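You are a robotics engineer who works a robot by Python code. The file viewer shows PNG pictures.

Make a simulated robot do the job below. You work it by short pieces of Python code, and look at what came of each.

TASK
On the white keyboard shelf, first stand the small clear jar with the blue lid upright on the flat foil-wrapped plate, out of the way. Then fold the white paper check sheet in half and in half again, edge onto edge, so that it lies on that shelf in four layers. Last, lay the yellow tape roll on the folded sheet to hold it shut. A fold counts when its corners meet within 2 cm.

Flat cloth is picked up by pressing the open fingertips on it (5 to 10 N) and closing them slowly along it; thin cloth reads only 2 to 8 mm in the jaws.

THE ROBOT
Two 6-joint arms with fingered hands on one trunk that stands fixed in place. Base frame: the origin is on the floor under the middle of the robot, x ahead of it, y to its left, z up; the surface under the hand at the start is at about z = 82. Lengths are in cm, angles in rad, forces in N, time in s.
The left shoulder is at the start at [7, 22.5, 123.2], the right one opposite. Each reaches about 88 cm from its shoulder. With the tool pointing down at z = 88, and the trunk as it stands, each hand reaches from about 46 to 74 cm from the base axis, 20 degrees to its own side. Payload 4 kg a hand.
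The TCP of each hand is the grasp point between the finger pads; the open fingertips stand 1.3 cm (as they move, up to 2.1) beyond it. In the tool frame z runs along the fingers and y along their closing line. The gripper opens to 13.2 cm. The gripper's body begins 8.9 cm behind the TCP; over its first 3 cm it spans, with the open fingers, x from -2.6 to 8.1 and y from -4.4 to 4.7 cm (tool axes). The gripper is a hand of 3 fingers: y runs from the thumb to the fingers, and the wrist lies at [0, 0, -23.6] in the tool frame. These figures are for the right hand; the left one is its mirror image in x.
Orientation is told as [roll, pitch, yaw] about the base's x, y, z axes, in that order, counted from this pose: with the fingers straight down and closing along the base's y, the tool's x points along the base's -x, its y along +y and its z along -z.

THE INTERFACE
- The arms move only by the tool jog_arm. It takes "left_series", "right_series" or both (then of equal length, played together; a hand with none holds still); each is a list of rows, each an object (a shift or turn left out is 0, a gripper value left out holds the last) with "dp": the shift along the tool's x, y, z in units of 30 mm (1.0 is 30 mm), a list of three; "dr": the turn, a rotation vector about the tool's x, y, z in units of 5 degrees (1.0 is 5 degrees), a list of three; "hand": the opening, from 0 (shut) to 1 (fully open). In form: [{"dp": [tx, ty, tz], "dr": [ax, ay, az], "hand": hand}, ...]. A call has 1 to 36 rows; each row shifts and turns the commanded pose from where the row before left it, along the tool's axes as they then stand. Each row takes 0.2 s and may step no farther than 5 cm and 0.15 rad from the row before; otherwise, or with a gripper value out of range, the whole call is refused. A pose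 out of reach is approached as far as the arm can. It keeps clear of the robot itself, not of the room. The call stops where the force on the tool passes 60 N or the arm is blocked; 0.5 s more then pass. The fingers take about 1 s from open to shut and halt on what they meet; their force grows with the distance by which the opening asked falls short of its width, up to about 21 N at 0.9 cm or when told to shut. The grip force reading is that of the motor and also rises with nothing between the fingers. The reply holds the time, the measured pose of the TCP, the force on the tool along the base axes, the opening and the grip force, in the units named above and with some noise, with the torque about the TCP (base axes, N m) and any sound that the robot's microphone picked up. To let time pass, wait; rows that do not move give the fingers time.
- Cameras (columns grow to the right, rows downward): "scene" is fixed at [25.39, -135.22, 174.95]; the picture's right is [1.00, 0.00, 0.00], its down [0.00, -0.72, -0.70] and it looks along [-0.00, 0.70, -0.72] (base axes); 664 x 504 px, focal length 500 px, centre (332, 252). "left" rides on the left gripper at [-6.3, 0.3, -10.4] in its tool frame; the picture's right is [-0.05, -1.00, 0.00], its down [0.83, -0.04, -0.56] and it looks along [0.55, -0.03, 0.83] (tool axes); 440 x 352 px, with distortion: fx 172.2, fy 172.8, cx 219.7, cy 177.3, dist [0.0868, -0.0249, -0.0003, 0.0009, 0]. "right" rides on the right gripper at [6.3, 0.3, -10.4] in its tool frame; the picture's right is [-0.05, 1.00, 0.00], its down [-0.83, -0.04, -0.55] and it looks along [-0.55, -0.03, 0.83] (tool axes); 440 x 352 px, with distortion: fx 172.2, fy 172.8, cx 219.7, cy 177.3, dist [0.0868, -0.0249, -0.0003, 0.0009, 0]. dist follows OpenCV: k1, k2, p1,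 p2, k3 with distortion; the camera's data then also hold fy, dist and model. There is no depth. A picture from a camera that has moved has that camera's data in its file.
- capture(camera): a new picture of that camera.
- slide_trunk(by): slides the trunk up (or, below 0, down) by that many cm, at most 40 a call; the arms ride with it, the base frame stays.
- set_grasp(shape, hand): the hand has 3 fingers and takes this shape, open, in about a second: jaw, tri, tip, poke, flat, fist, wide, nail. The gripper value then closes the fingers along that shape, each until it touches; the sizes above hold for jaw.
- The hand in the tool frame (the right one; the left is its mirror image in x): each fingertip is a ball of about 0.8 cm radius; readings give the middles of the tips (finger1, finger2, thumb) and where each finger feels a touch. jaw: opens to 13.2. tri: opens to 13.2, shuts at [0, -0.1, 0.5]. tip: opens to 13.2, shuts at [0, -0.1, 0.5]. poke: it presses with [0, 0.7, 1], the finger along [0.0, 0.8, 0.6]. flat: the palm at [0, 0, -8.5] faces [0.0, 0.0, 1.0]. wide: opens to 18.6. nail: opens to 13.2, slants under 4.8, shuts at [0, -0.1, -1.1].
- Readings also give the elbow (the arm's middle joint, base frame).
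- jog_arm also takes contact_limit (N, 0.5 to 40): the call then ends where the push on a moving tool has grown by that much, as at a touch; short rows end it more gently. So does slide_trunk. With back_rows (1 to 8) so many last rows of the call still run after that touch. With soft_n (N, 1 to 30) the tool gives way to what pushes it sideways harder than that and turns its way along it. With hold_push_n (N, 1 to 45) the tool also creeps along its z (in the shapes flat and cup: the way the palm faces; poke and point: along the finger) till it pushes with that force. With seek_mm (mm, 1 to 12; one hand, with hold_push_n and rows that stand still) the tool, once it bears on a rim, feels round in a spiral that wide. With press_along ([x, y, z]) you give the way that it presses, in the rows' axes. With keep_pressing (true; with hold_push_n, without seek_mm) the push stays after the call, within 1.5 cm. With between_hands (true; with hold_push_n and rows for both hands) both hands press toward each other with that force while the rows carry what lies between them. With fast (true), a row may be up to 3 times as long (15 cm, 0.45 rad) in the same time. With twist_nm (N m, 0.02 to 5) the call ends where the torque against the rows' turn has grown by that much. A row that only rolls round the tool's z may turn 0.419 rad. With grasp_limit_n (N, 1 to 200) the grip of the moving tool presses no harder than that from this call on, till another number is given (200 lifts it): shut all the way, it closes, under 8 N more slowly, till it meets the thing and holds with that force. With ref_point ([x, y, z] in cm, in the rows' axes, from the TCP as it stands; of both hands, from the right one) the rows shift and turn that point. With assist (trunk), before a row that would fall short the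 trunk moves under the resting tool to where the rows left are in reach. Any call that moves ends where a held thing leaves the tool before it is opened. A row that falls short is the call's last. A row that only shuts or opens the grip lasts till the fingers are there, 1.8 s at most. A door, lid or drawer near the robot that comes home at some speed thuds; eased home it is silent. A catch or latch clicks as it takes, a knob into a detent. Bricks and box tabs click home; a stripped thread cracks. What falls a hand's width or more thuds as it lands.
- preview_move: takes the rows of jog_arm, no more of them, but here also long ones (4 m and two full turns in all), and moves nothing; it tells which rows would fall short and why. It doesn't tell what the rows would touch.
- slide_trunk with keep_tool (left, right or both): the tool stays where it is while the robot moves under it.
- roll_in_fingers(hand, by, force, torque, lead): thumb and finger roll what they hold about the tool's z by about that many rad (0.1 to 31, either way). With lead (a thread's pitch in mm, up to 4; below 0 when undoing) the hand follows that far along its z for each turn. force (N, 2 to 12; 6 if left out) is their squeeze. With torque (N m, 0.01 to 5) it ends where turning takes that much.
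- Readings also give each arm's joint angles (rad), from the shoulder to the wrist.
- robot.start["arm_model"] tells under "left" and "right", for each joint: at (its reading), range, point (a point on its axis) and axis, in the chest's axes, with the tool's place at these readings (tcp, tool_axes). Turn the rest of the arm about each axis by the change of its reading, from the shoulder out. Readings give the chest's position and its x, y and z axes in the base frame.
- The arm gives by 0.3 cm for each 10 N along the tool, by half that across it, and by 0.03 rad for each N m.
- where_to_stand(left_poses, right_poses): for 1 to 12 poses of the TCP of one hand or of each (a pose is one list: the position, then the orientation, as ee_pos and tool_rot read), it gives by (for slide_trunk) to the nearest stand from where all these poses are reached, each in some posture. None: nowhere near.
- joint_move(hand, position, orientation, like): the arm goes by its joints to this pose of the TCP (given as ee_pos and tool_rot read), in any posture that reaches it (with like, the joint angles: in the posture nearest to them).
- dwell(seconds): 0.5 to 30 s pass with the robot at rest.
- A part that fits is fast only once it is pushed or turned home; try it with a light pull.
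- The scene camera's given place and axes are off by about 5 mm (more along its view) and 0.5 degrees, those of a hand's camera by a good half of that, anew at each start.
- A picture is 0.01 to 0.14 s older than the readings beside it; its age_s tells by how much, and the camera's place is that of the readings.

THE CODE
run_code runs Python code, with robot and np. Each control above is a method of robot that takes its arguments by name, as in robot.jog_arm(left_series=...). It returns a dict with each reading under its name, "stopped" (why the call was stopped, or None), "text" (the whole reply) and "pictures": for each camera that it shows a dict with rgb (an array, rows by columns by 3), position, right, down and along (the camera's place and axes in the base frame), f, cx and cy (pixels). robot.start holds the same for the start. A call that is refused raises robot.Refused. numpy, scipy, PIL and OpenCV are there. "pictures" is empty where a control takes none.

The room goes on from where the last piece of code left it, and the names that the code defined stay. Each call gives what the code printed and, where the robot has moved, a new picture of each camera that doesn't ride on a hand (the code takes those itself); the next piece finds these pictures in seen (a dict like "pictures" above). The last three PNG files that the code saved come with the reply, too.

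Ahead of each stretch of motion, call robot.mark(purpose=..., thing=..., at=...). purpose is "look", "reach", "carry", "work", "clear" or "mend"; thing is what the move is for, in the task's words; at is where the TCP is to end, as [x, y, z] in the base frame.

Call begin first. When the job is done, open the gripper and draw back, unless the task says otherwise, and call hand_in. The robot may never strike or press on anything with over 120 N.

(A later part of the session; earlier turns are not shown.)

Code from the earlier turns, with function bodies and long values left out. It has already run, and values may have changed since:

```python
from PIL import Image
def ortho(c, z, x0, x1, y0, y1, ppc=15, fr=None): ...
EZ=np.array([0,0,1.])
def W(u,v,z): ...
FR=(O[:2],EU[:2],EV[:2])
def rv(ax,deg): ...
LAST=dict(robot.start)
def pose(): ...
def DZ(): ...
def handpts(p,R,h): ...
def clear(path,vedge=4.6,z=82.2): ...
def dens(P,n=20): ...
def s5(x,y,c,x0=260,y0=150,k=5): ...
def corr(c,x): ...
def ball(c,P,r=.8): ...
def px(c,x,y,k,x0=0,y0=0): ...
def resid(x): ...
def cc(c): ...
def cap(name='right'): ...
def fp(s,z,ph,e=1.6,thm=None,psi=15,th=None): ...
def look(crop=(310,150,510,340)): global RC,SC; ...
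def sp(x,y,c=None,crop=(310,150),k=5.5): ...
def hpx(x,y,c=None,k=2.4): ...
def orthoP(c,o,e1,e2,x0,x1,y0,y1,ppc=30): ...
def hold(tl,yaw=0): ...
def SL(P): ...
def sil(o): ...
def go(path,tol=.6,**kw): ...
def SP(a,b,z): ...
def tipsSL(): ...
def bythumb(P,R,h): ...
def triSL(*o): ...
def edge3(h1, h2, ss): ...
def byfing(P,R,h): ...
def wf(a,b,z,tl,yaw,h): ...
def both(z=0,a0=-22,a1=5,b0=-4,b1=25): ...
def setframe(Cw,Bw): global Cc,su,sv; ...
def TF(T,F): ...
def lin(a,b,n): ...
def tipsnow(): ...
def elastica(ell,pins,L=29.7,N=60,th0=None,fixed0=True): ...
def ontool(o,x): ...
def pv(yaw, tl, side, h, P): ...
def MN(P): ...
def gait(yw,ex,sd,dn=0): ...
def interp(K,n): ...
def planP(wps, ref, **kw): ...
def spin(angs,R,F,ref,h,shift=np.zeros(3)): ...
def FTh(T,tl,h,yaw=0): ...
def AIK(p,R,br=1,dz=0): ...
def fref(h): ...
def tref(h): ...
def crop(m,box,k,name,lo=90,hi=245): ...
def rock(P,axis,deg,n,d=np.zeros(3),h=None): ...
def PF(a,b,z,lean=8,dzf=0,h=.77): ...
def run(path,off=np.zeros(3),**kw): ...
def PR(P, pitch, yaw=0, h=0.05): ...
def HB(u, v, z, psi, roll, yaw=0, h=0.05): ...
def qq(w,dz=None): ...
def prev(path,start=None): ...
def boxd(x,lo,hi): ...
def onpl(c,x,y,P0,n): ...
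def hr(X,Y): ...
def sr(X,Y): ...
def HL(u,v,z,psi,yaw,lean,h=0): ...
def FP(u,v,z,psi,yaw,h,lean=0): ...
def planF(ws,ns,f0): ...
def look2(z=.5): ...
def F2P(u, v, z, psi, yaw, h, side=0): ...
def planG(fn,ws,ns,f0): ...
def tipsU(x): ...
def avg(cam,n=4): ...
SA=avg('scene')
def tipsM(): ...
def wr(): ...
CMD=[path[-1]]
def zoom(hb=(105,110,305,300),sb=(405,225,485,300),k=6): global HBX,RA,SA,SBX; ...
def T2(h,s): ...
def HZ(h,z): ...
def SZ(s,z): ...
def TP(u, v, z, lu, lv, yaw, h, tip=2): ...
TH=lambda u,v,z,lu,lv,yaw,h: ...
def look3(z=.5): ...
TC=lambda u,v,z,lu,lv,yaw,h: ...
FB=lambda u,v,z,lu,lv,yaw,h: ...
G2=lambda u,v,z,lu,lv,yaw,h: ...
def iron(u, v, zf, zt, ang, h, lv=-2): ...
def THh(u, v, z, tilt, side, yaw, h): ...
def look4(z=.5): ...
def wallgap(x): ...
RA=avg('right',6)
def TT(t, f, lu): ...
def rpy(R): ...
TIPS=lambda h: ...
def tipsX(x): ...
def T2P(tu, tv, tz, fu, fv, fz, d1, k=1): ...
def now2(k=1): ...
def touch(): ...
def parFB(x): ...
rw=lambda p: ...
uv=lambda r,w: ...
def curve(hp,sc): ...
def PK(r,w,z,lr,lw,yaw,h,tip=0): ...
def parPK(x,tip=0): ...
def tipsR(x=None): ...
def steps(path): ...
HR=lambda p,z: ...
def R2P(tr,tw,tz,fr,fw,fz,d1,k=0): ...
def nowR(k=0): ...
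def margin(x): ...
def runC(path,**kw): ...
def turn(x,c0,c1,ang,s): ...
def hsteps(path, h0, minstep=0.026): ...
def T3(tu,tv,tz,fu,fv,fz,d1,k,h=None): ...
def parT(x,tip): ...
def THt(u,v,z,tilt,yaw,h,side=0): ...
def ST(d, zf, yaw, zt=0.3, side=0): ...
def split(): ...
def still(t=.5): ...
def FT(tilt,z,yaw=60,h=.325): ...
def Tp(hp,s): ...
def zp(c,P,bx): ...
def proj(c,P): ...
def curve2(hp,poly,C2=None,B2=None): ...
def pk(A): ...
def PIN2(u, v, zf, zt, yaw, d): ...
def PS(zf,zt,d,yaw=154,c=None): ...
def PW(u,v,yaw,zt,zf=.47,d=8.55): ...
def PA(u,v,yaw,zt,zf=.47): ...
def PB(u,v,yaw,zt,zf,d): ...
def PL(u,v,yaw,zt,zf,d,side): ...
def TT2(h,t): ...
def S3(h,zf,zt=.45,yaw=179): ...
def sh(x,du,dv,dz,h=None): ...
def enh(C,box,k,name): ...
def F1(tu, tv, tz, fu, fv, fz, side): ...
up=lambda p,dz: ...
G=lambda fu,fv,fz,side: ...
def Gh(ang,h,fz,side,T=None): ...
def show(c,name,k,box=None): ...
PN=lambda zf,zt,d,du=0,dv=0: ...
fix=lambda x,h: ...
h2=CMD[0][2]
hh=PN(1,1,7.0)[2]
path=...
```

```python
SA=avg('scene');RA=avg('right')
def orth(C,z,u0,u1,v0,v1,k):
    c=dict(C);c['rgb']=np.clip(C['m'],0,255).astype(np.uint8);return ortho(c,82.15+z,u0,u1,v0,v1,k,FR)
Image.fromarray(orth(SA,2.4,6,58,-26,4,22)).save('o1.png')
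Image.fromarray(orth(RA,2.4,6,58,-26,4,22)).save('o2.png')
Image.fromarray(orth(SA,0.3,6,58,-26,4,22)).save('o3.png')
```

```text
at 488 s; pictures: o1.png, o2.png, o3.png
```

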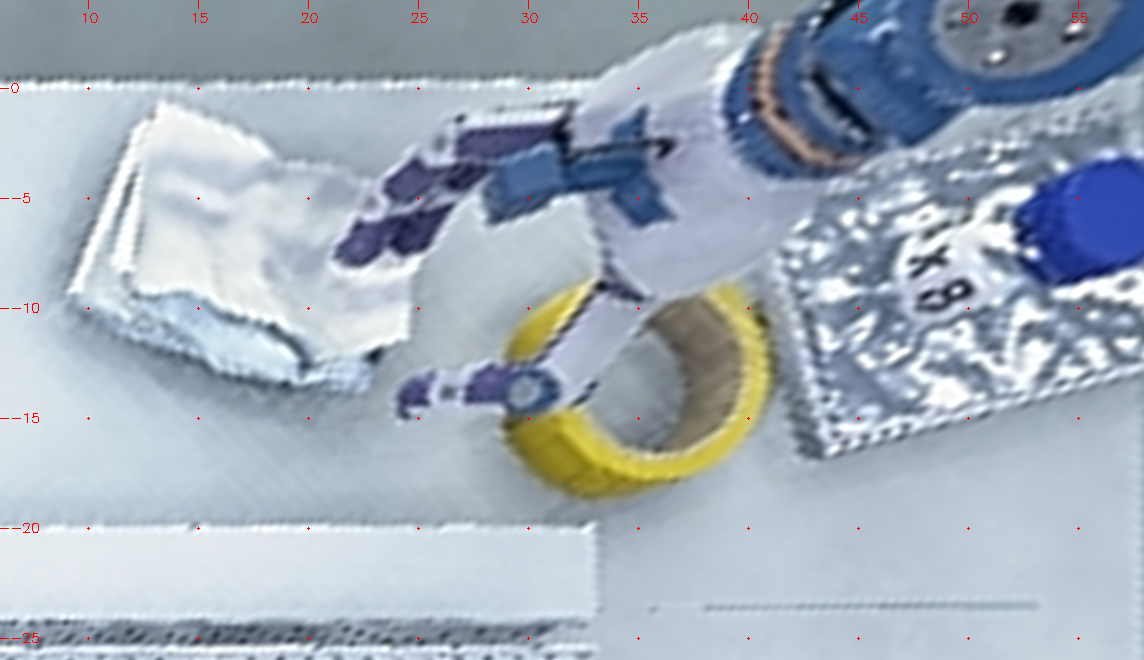

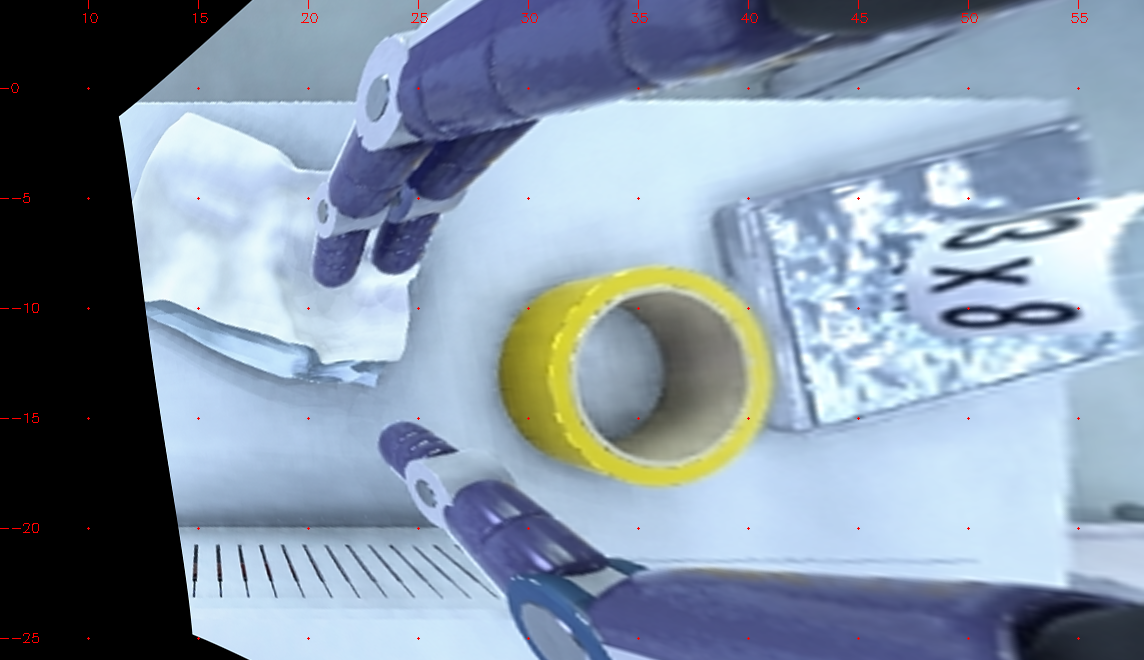

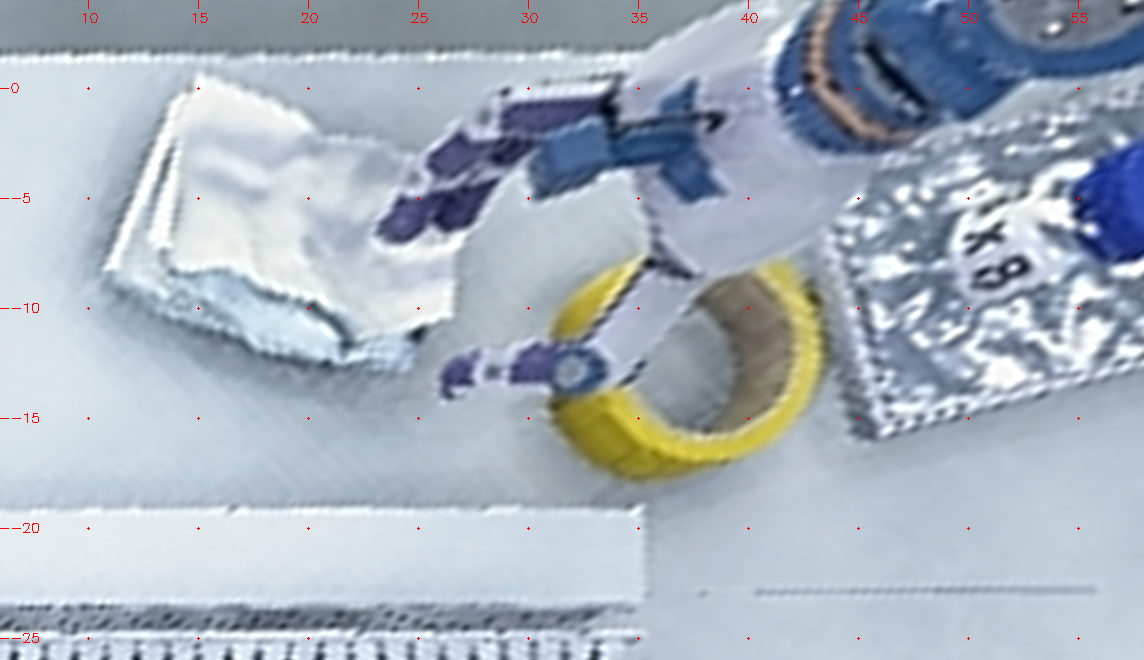

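```python
import cv2
def fitring(C,z):
    im=orth(C,z,29,44,-21,-6,40)
    return im
TC=np.array([36.05,-13.05])
for yaw in (20,35,50,65,80):
    print(yaw,[(lu,lv,margin(FB(*TC,2.1,lu,lv,yaw,.9))[0]) for lu,lv in [(0,0),(4,0),(0,4),(4,4),(8,0),(0,8),(8,8)]],wallgap(FB(*TC,2.1,0,0,yaw,.9)))
for yaw in (20,35,50,65,80):
    print(yaw,[(lu,lv,margin(FB(21.4,-7.3,3.3,lu,lv,yaw,.72))[0]) for lu,lv in [(0,0),(4,0),(0,4),(4,4),(8,0),(0,8)]])
print(LAST['chest position'],LAST['trunk travel left (down, up)'])
```

```text
20 [(0, 0, -0.18), (4, 0, -0.13), (0, 4, -0.1), (4, 4, -0.05), (8, 0, -0.09), (0, 8, -0.0), (8, 8, 0.08)] -0.52
35 [(0, 0, -0.18), (4, 0, -0.13), (0, 4, -0.1), (4, 4, -0.05), (8, 0, -0.09), (0, 8, -0.0), (8, 8, 0.08)] 0.45
50 [(0, 0, -0.18), (4, 0, -0.13), (0, 4, -0.1), (4, 4, -0.05), (8, 0, -0.09), (0, 8, -0.0), (8, 8, 0.08)] 1.87
65 [(0, 0, -0.18), (4, 0, -0.13), (0, 4, -0.1), (4, 4, -0.05), (8, 0, -0.09), (0, 8, -0.0), (8, 8, 0.08)] 3.64
80 [(0, 0, -0.18), (4, 0, -0.13), (0, 4, -0.1), (4, 4, -0.05), (8, 0, -0.09), (0, 8, -0.0), (8, 8, 0.08)] 5.65
20 [(0, 0, 0.48), (4, 0, 0.47), (0, 4, 0.67), (4, 4, 0.64), (8, 0, 0.46), (0, 8, 0.68)]
35 [(0, 0, 0.48), (4, 0, 0.47), (0, 4, 0.67), (4, 4, 0.64), (8, 0, 0.46), (0, 8, 0.68)]
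50 [(0, 0, 0.48), (4, 0, 0.47), (0, 4, 0.67), (4, 4, 0.64), (8, 0, 0.46), (0, 8, 0.68)]
65 [(0, 0, 0.48), (4, 0, 0.47), (0, 4, 0.67), (4, 4, 0.64), (8, 0, 0.46), (0, 8, 0.68)]
80 [(0, 0, 0.48), (4, 0, 0.47), (0, 4, 0.67), (4, 4, 0.64), (8, 0, 0.46), (0, 8, 0.68)]
[2.26, 0.04, 121.66] [-74.9, 9.1]
at 488 s; pictures: none, as the robot has not moved
```

```python
xg=TP(*TC,1.65,7.2,11.1,57,.93,4)
off=tipsX(xg)[[0,1]].mean(0)/2+tipsX(xg)[2]/2-np.r_[TC,1.65]
pg=np.array([*(np.r_[TC,1.65]-off),7.2,11.1,57,.93]);print(pg,tipsX(FB(*pg)).round(2),margin(FB(*pg)))
p=np.array(parFB(CMD[0]))
w1=np.array([24.5,-11.9,7.0,1.5,4,20,.5]);w2=np.array([32,-12.3,6.8,6,9.5,46,.85])
path=planG(FB,[w1,w2,up(pg,3.3)],[3,5,4],p)
for x in path: print(tipsX(x).round(1).tolist(),margin(x)[0],wallgap(x))
print(steps(path));prev(path+[FB(*up(pg,1.5)),FB(*pg)],CMD[0][:2])
```

```text
[ 36.06 -12.93   2.11   7.2   11.1   57.     0.93] [[ 29.53 -10.24   1.88]
 [ 30.82  -8.25   1.32]
 [ 41.93 -16.85   1.7 ]] (0.15, 2.71)
[[20.6, -8.6, 5.6], [23.0, -8.0, 5.5], [23.6, -15.4, 5.9]] 0.34 4.89
[[21.3, -8.5, 6.1], [23.6, -7.8, 6.0], [24.7, -15.6, 6.5]] 0.34 9
[[21.9, -8.5, 6.3], [24.2, -7.7, 6.2], [25.9, -15.9, 6.8]] 0.34 9
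[[22.8, -8.4, 6.3], [25.0, -7.4, 6.1], [27.6, -16.2, 6.9]] 0.33 9
[[23.7, -8.4, 6.2], [25.8, -7.2, 6.0], [29.9, -16.5, 6.9]] 0.31 13.05
[[24.7, -8.4, 6.2], [26.6, -7.0, 5.9], [32.3, -16.8, 6.9]] 0.29 13.23
[[25.6, -8.5, 6.2], [27.4, -7.0, 5.8], [34.7, -16.9, 6.8]] 0.27 13.25
[[26.5, -8.8, 6.3], [28.2, -7.1, 5.8], [36.7, -16.9, 6.6]] 0.24 13.11
[[27.3, -9.1, 6.2], [28.9, -7.3, 5.7], [38.2, -16.9, 6.4]] 0.22 12.87
[[28.1, -9.5, 5.9], [29.5, -7.6, 5.4], [39.7, -16.8, 6.0]] 0.2 3.41
[[28.8, -9.9, 5.6], [30.2, -7.9, 5.0], [40.9, -16.8, 5.5]] 0.18 3.41
[[29.5, -10.2, 5.2], [30.8, -8.3, 4.6], [41.9, -16.9, 5.0]] 0.16 3.39
0.109
every row is in reach
at 488 s; pictures: scene
```

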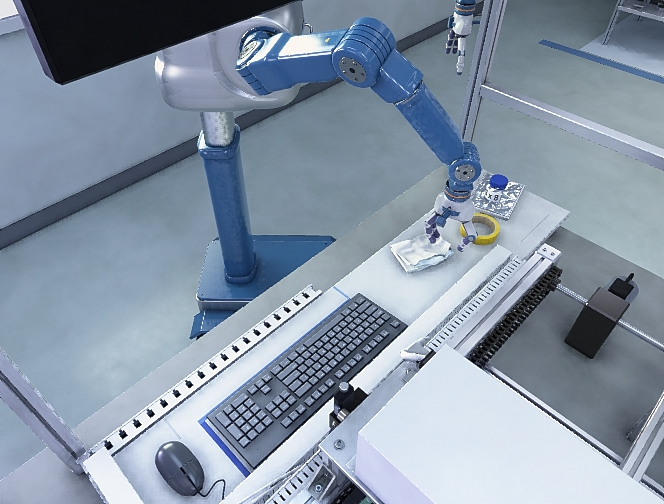

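```python
robot.mark(purpose='reach',thing='yellow tape roll',at=FB(*pg)[0].tolist())
r=runC(path)
look()
RA=avg('right')
Image.fromarray(orth(RA,2.4,18,48,-24,-2,36)).save('o2.png')
```

```text
t 491.4 stop None w 12.36 gf 0.1 q [2.002, 0.209, 0.0, 1.199, 2.69, 0.73, -0.068]
[[29.37, -10.24, 5.37], [30.5, -8.16, 4.97], [41.67, -16.87, 5.4]] ('F uvz', array([ 0.1, -0.6,  0.7]), 'M uvz', array([ 0.01,  0.01, -0.01])) mean None touch None
at 491 s; pictures: scene, r1.png, s.png, o2.png
```

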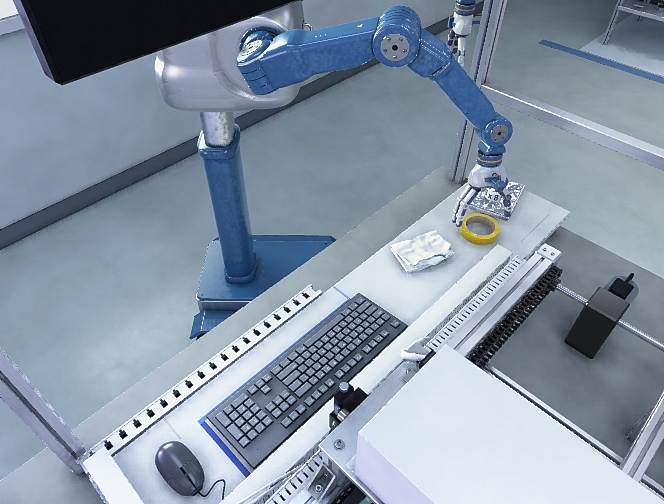

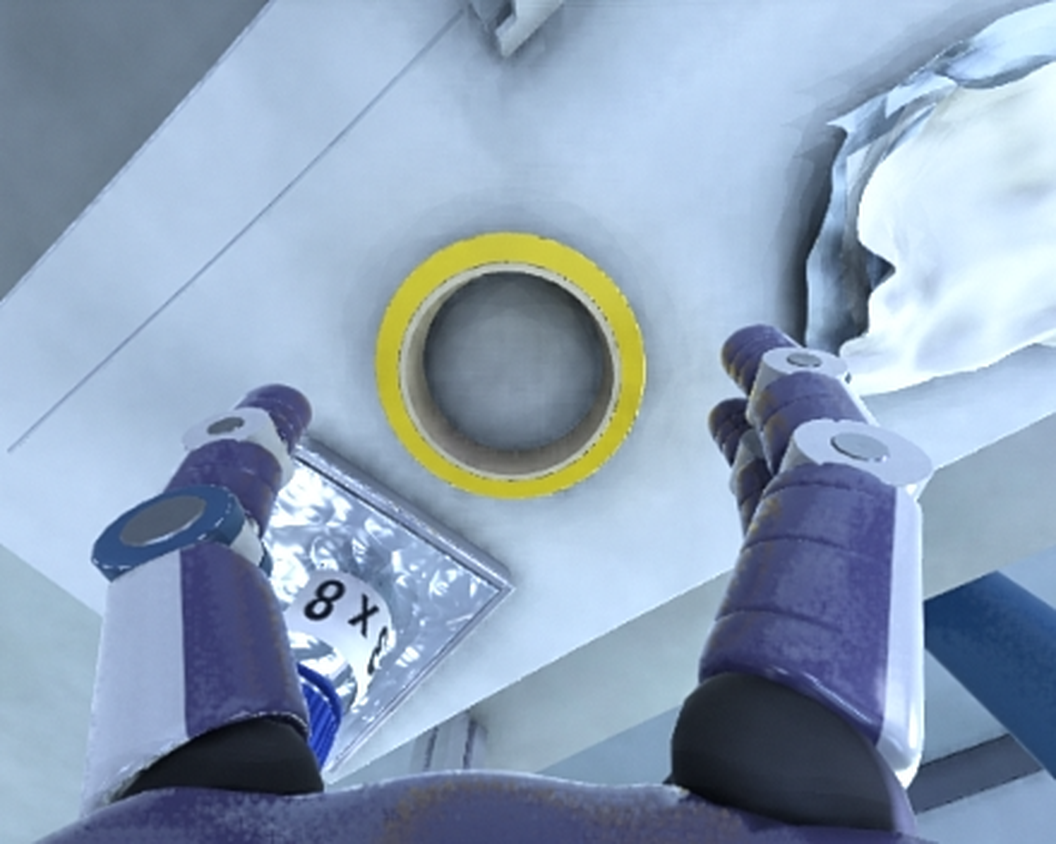

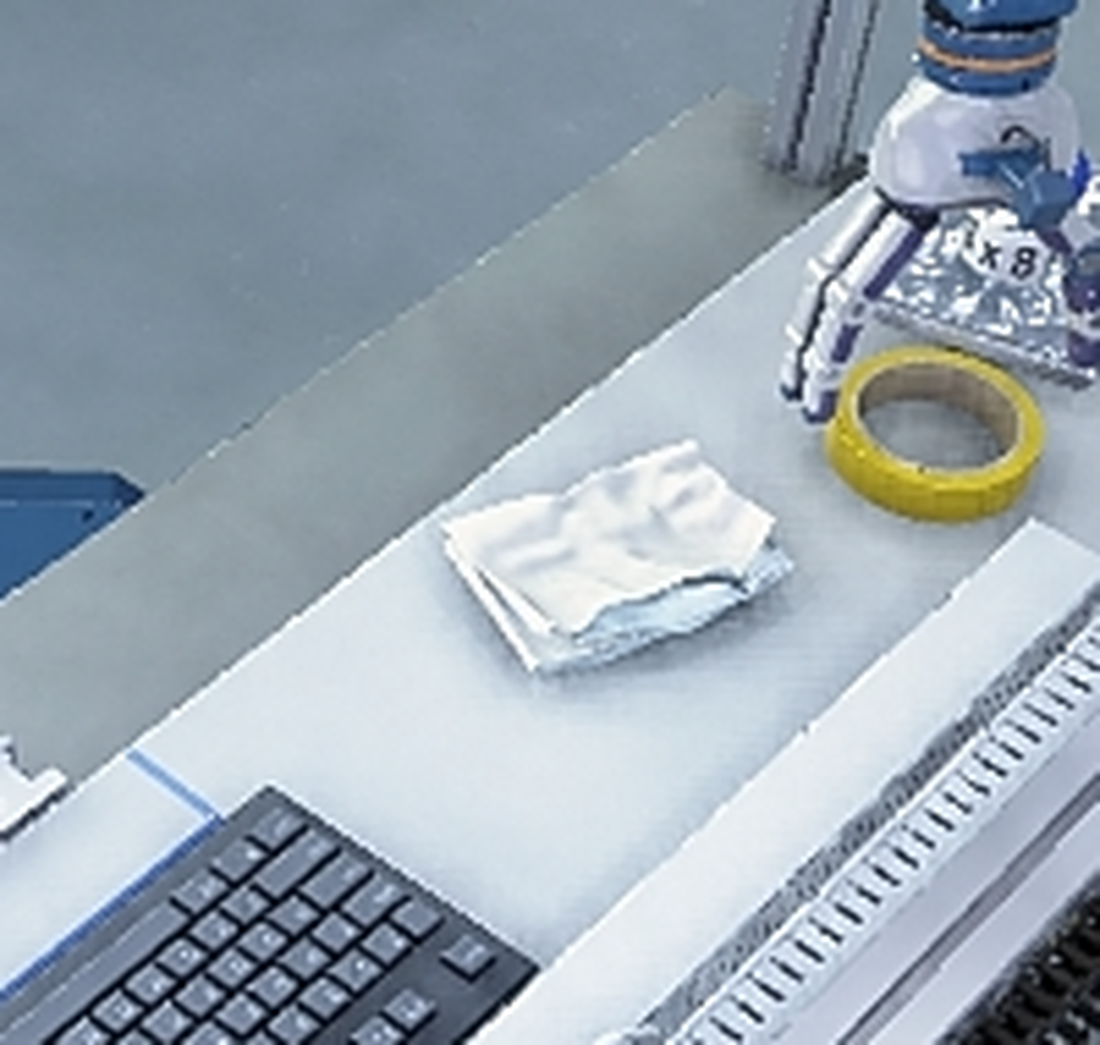

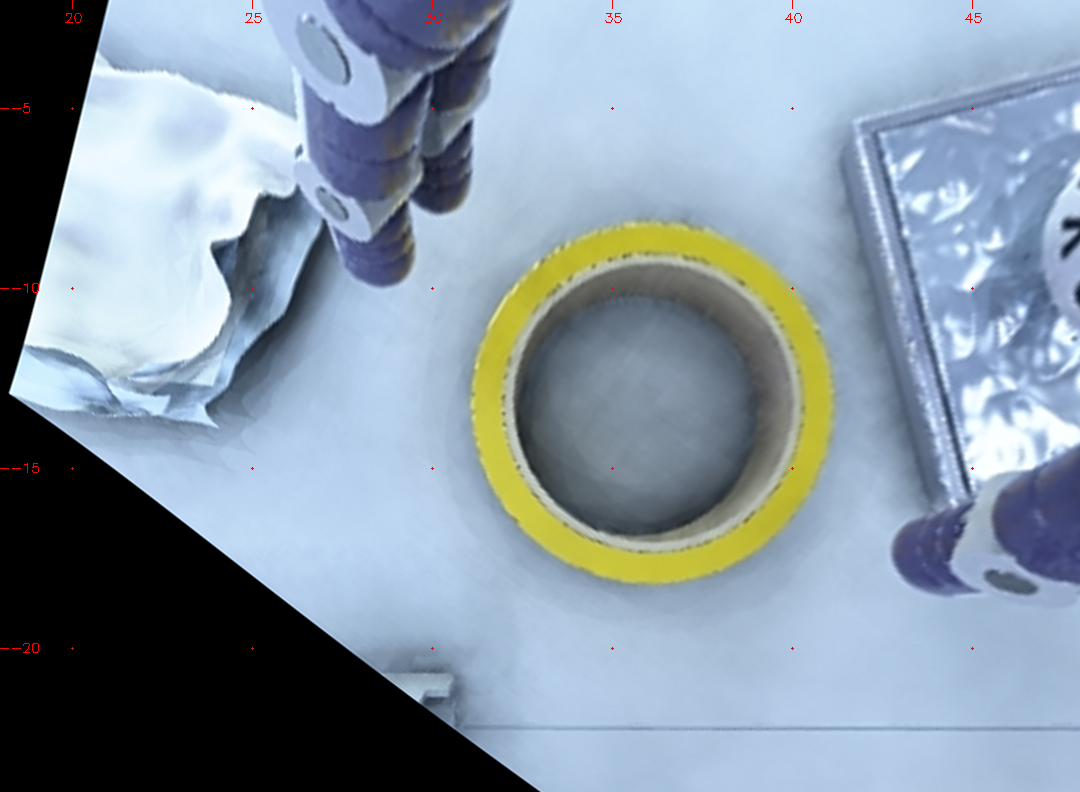

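```python
zoom((335,15,415,95),(415,227,465,272),12);crop(RA['m'],(335,15,415,95),12,'c1.png',110,255)
Image.fromarray(orth(RA,2.2,19,27,-16,-8,110)).save('o2.png')
```

```text
at 491 s; pictures: c2.png, c1.png, o2.png
```

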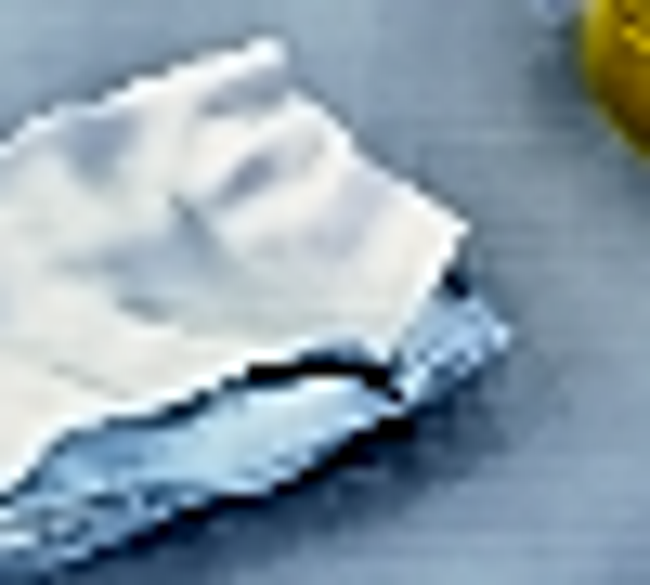

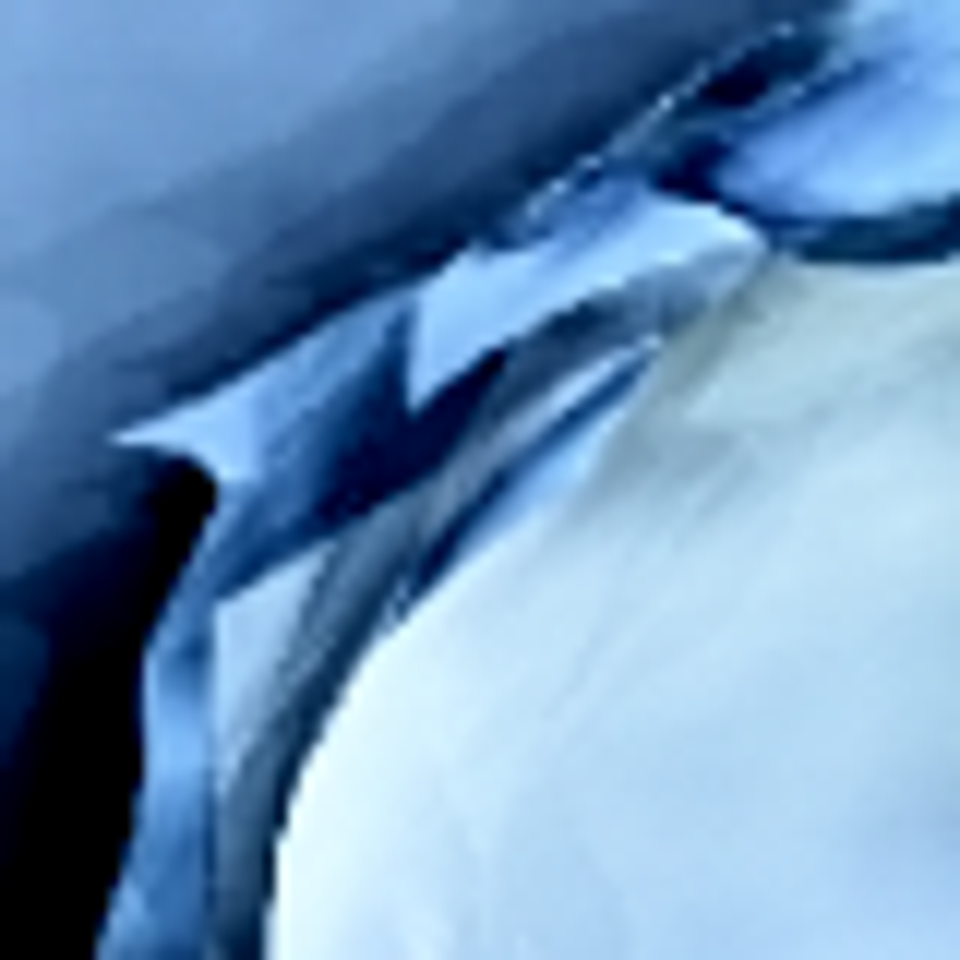

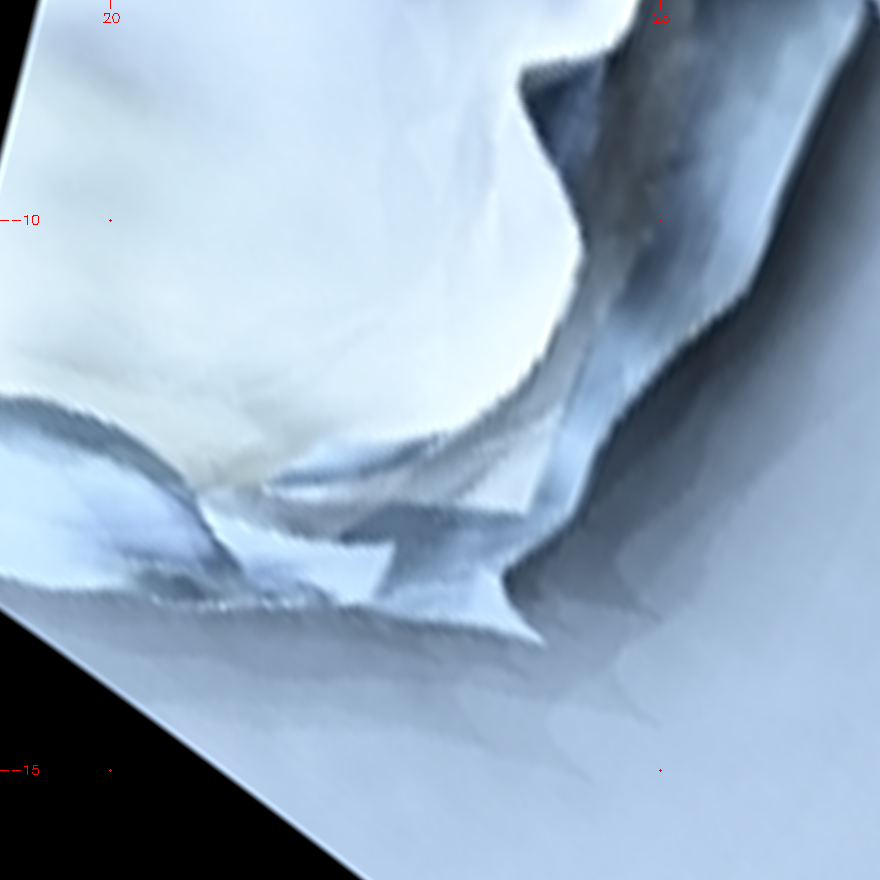

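```python
pg2=pg+[.1,-.12,-.1,0,0,0,0]
path=[FB(*up(pg2,dz)) for dz in (2.4,1.2,.4,0)]
r=runC(path)
r=runC([fix(FB(*pg2),0)],grasp_limit_n=12)
look()
```

```text
t 492.7 stop None w 12.36 gf 0.1 q [1.902, 0.201, 0.0, 1.124, 2.705, 0.707, -0.073]
[[29.61, -10.57, 1.71], [30.74, -8.48, 1.3], [41.92, -17.19, 1.67]] ('F uvz', array([ 0.1, -0.8,  0.7]), 'M uvz', array([0.  , 0.03, 0.  ])) mean None touch None
t 494.6 stop None w 9.68 gf 6.1 q [1.904, 0.201, 0.0, 1.127, 2.704, 0.703, -0.072]
[[30.89, -11.43, 1.77], [31.89, -9.26, 1.28], [41.02, -16.57, 1.46]] ('F uvz', array([0.1, 0.5, 0.3]), 'M uvz', array([ 0.  , -0.04, -0.02])) mean [-0.14, 0.17, 0.07] touch [[1.04, 4.47, 0.5], -, [-0.11, -5.23, 0.06]]
at 495 s; pictures: scene, r1.png, s.png
```

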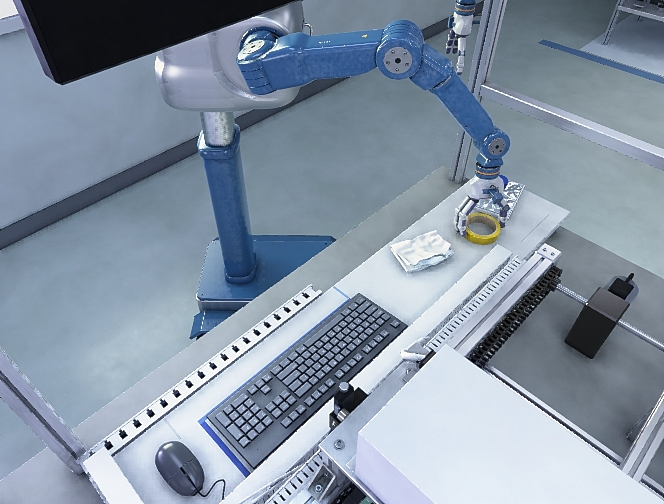

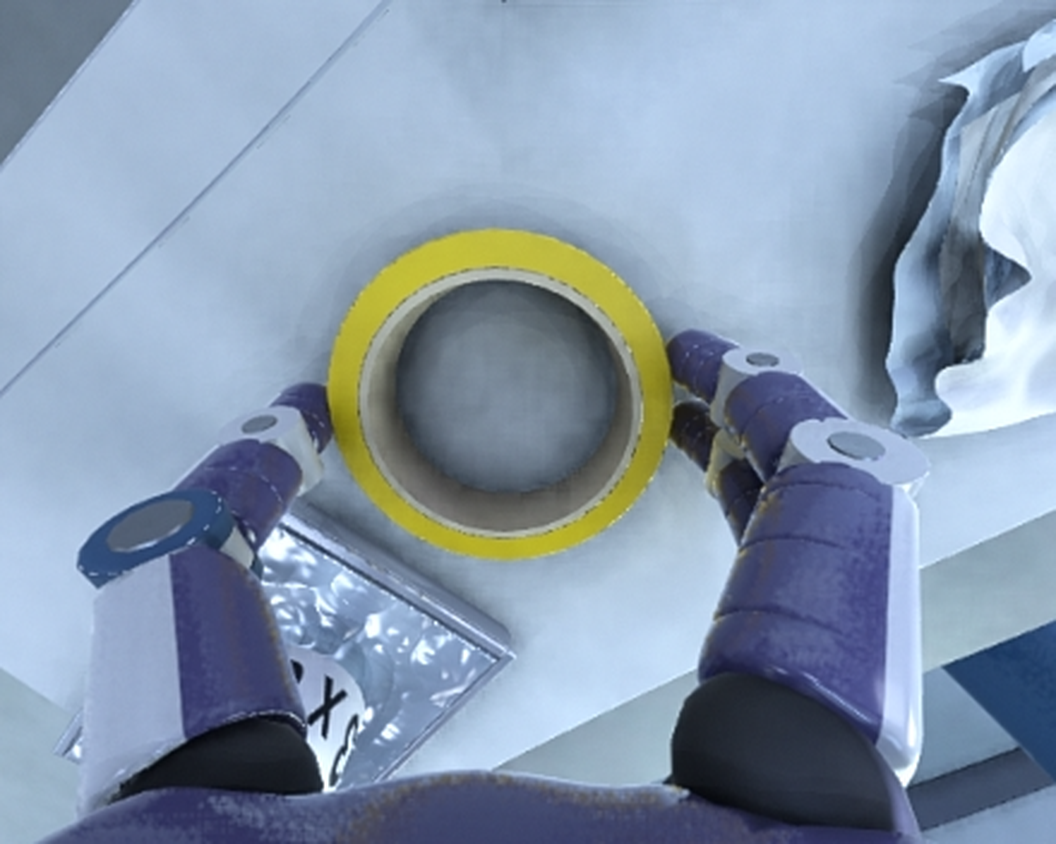

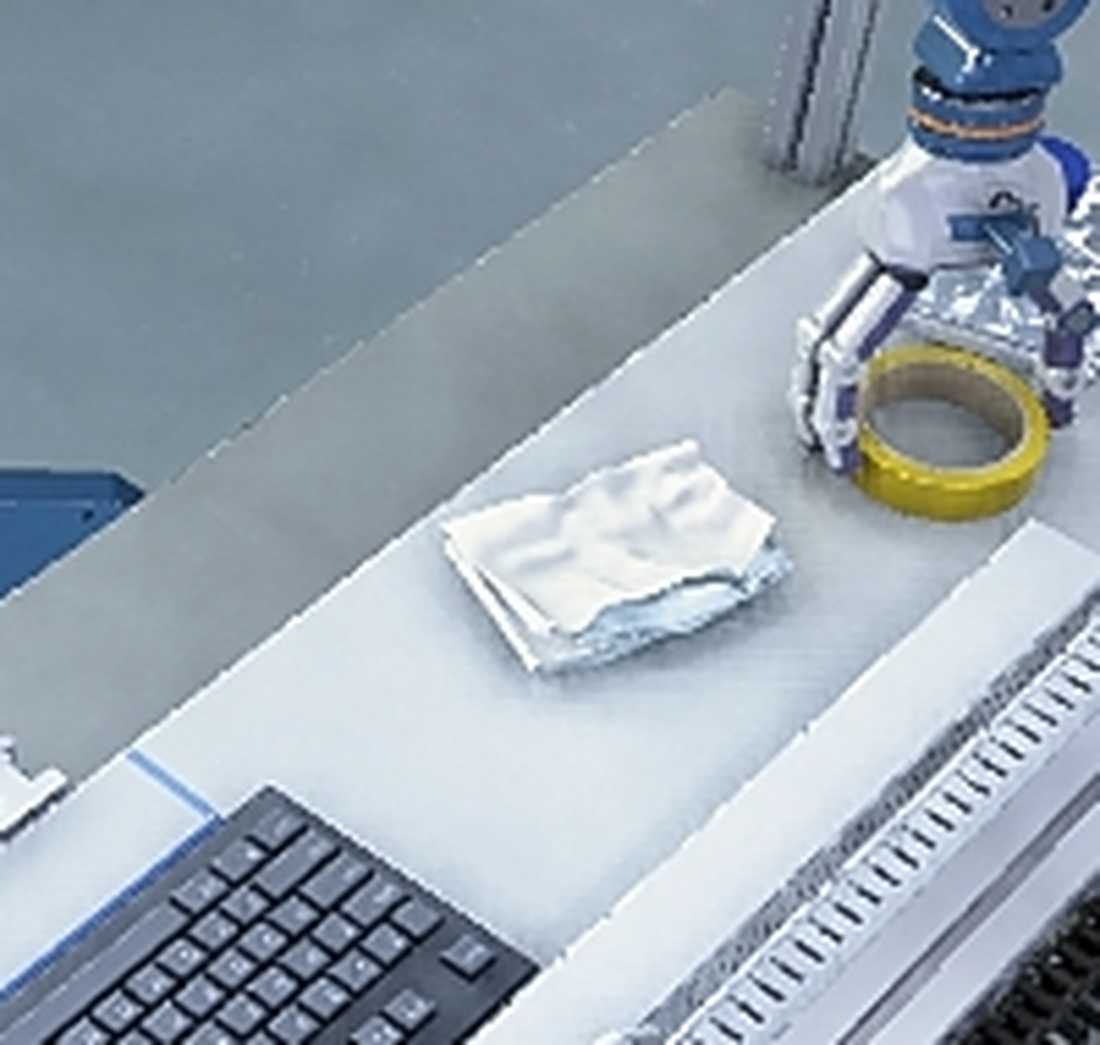

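```python
still(.5);print(LAST['right_grasp_force'],touch())
RA=avg('right')
def ring(C,z,c0,k=40):
    im=orth(C,z,c0[0]-7,c0[0]+7,c0[1]-7,c0[1]+7,k).astype(int)
    m=((im[...,0]-im[...,2])>70)&((im[...,1]-im[...,2])>70)&(im[...,1]>130)
    n,l,s,_=cv2.connectedComponentsWithStats(m.astype(np.uint8));m=l==1+np.argmax(s[1:,4])
    cs,_=cv2.findContours(m.astype(np.uint8),cv2.RETR_CCOMP,cv2.CHAIN_APPROX_NONE);out=[]
    for c in sorted(cs,key=len)[::-1][:2]:
        (x,y),(a,b),t=cv2.fitEllipse(c);out.append(np.round([c0[0]-7+x/k,c0[1]+7-y/k,a/2/k,b/2/k,t],2))
    return out
print(ring(RA,2.4,TC));print(np.round(parFB((*pose(),0)),2))
```

```text
t 495.1 w 9.22 [[1.19, 5.32, 0.48], [-1.15, 5.38, 0.52], [-0.03, -5.73, 0.4]]
[[30.86, -11.35, 1.82], [32.05, -9.42, 1.23], [40.77, -16.38, 1.64]] ('F uvz', array([-0.1,  0.6,  1.1]), 'M uvz', array([ 0.01,  0.02, -0.04])) fingers -0.1 thumb -0.5
11.5 [[0.99, 4.73, 0.57], [-1.06, 4.77, 0.5], [-0.05, -4.99, 0.15]]
[array([ 36.36, -13.15,   4.86,   5.08,  35.07]), array([ 36.37, -13.12,   4.23,   4.27, 105.76])]
[ 36.01 -13.19   2.02   7.34  11.43  56.83   0.  ]
at 495 s; pictures: scene
```

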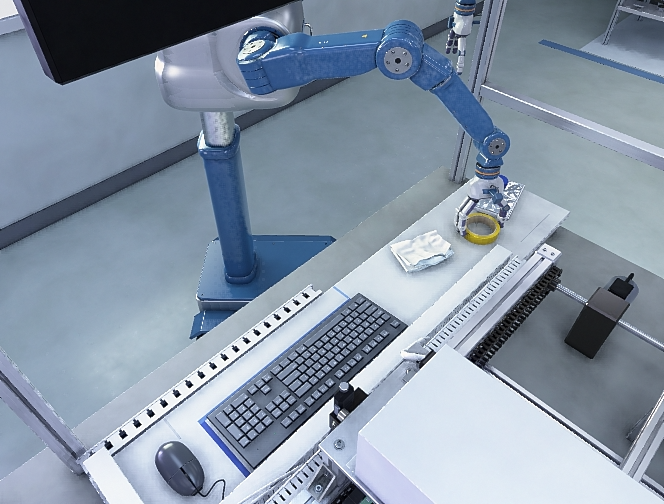

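```python
XG=(*pose(),0);TG=np.array([36.35,-13.13])
def TAPE(u,v,zb,dy,h=0):
    Q=rv(EZ,dy);C0=W(*TG,82.15);return (W(u,v,82.15+zb)+Q@(XG[0]-C0),Q@XG[1],h)
print(np.round(parFB(TAPE(21.5,-7.4,5,40)),2))
CMD[0]=XG
TT_=[21.5,-7.4]
path=planG(TAPE,[(36.2,-13.0,1.2,0),(34,-12.2,4.6,5),(27,-9.6,5.6,24),(22.2,-7.7,5.3,38),(*TT_,4.7,40)],[2,3,4,3,2],(*TG,0,0))
for x in path: print(np.round(parFB(x),1),margin(x)[0],wallgap(fix(x,.72)))
print(steps(path));prev(path,CMD[0][:2])
```

```text
[21.28 -7.67  7.02 -1.73 13.47 96.83  0.  ]
[ 36.  -13.2   2.5   7.3  11.4  56.8   0. ] 0.16 3.38
[ 35.9 -13.1   3.2   7.3  11.4  56.8   0. ] 0.17 3.47
[ 35.5 -12.9   4.3   7.2  11.5  57.6   0. ] 0.19 3.72
[ 34.7 -12.6   5.7   6.8  11.8  59.5   0. ] 0.22 4.64
[ 33.7 -12.3   6.6   6.3  12.   61.8   0. ] 0.27 11.46
[ 32.3 -11.8   7.    5.6  12.4  65.3   0. ] 0.33 9
[ 30.5 -11.2   7.3   4.5  12.8  70.2   0. ] 0.44 9
[ 28.5 -10.5   7.5   3.3  13.2  75.7   0. ] 0.58 9
[26.7 -9.8  7.6  2.1 13.4 80.8  0. ] 0.68 9
[24.9 -9.1  7.6  0.8 13.6 86.2  0. ] 0.63 9
[23.1 -8.4  7.5 -0.5 13.6 91.5  0. ] 0.58 9
[22.  -8.   7.3 -1.3 13.5 94.8  0. ] 0.54 9
[21.5 -7.8  7.1 -1.6 13.5 96.2  0. ] 0.53 9
[21.3 -7.7  6.7 -1.7 13.5 96.8  0. ] 0.54 12.91
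0.096
every row is in reach
at 495 s; pictures: scene
```

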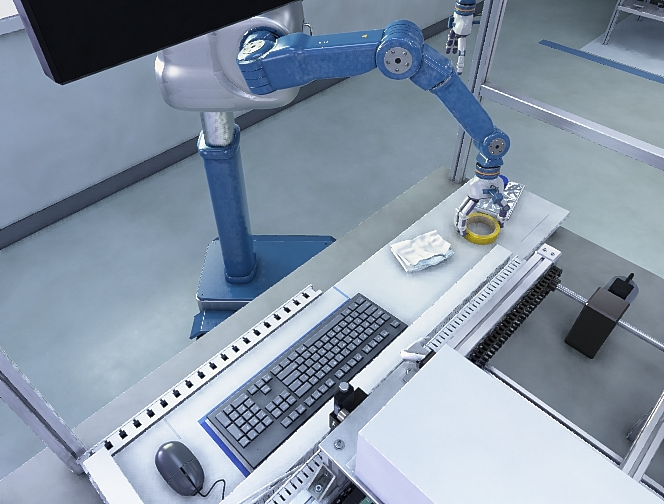

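```python
robot.mark(purpose='carry',thing='yellow tape roll',at=TAPE(*TT_,1.0,40)[0].tolist())
r=runC(path)
look()
RA=avg('right');print(ring(RA,2.4+4.7,TT_))
Image.fromarray(orth(RA,3,12,30,-17,0,50)).save('o2.png')
```

```text
t 498.3 stop None w 9.11 gf 11.7 q [2.436, 0.803, 0.0, 1.883, 1.703, 0.569, -0.241]
[[16.25, -9.51, 6.57], [15.89, -7.23, 6.12], [26.92, -6.95, 6.51]] ('F uvz', array([ 0.2, -0.2, -0.2]), 'M uvz', array([ 0.01, -0.01, -0.01])) mean None touch [[1.09, 4.7, 0.48], [-1.08, 4.88, 0.59], [0.0, -5.1, 0.21]]
[array([21.46, -7.47,  4.77,  4.93,  1.44]), array([21.39, -7.42,  4.15,  4.19, 87.8 ])]
at 498 s; pictures: scene, r1.png, s.png, o2.png
```

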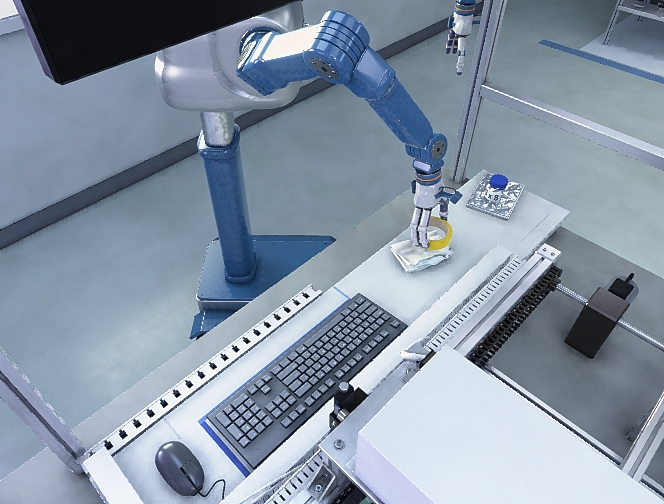

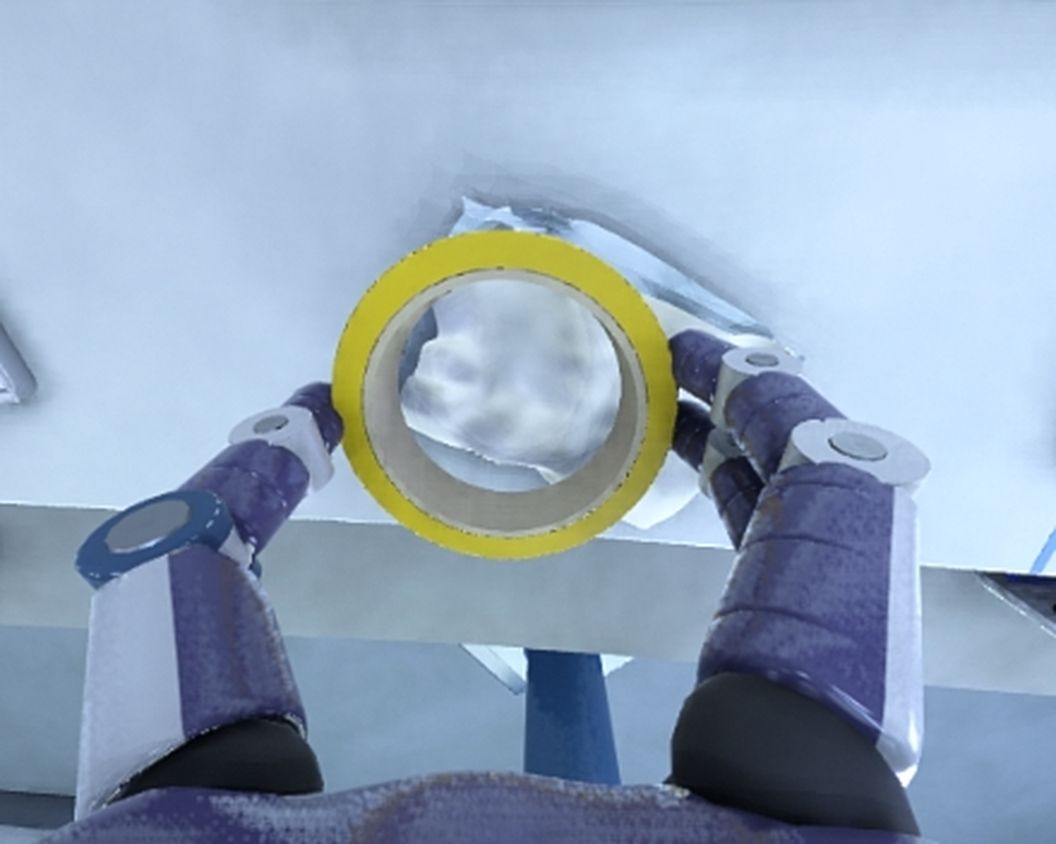

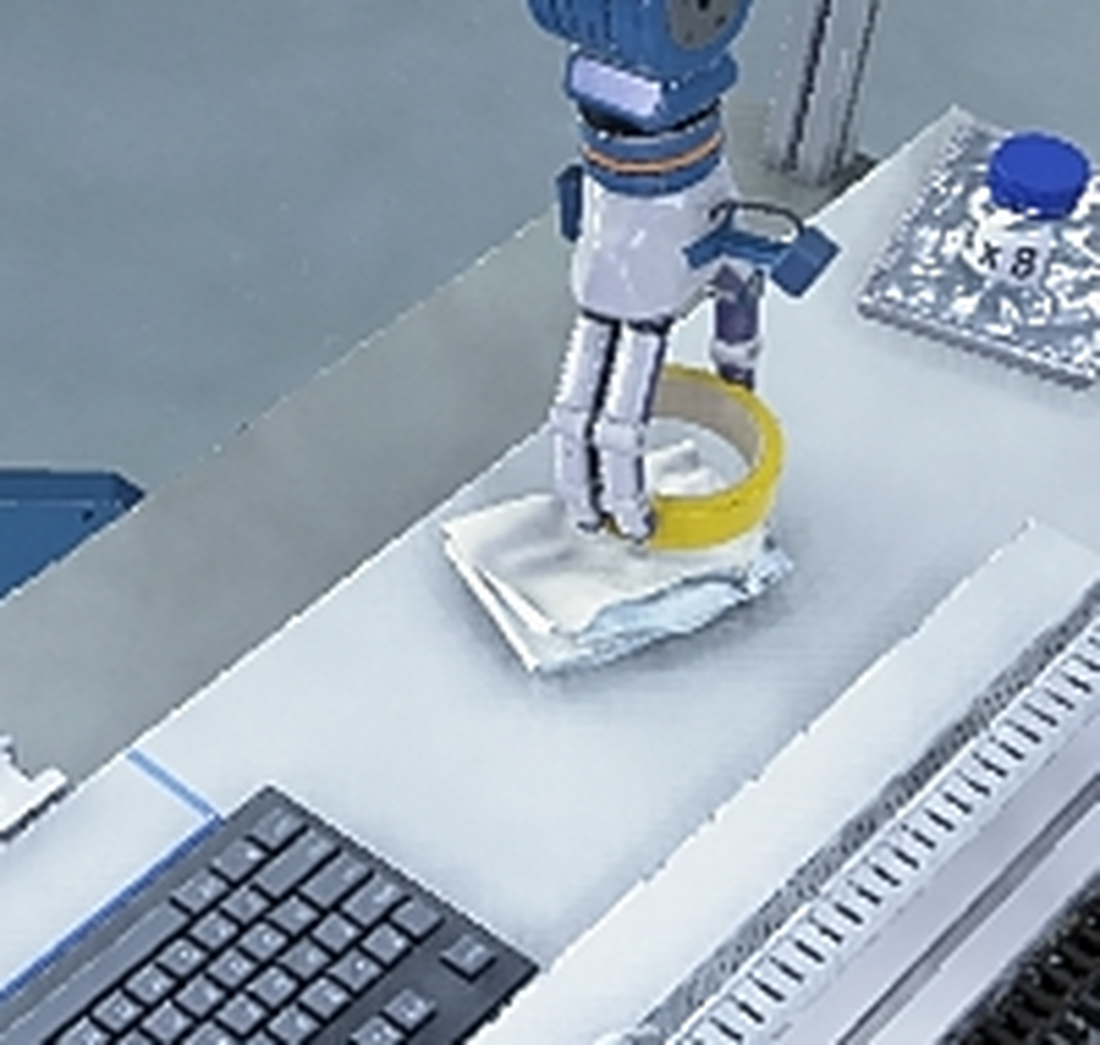

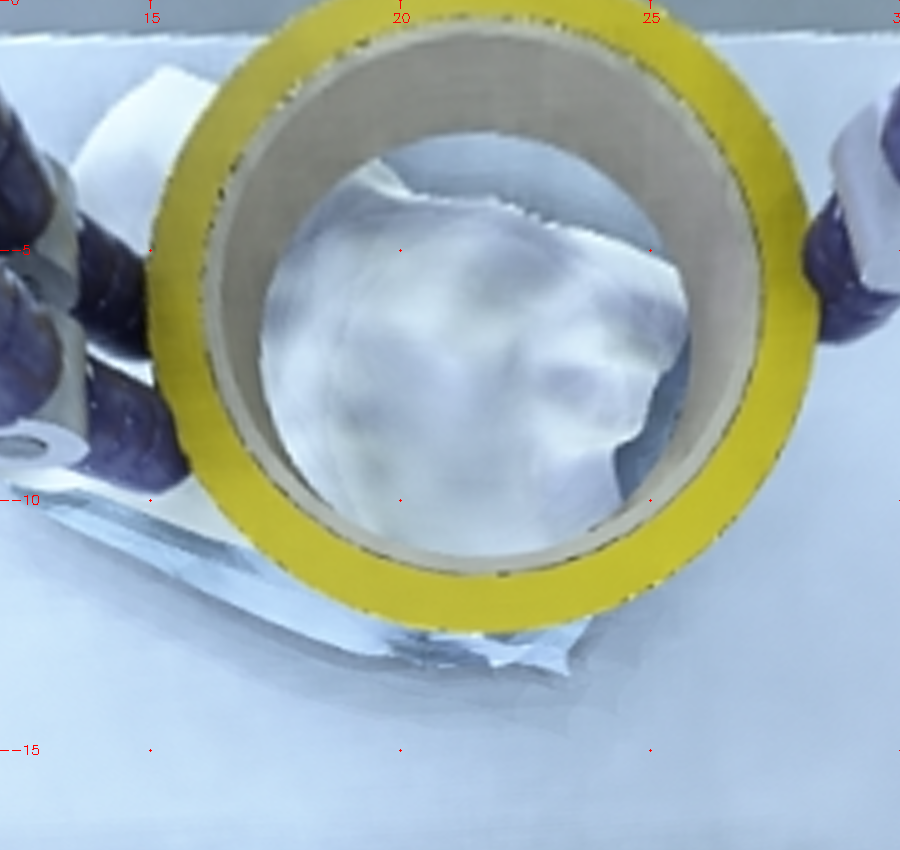

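```python
TT_=[21.55,-7.25]
path=[TAPE(*TT_,z,40) for z in (4.1,3.4,2.7,2.1,1.7)]
r=runC(path)
look()
zoom((170,55,270,125),(415,232,465,277),10);crop(RA['m'],(170,55,270,125),10,'c1.png',110,255);Image.open('r1.png').save('r1b.png')
```

```text
t 499.7 stop None w 9.1 gf 11.8 q [2.33, 0.759, 0.0, 1.848, 1.672, 0.482, -0.178]
[[16.34, -9.48, 3.51], [15.99, -7.2, 3.07], [27.02, -6.95, 3.43]] ('F uvz', array([-0.3,  0.3, -0.6]), 'M uvz', array([-0.03, -0.  ,  0.01])) mean None touch [[0.99, 4.73, 0.51], [-1.15, 4.88, 0.67], [-0.01, -5.12, 0.19]]
at 500 s; pictures: scene, c2.png, c1.png, r1b.png
```

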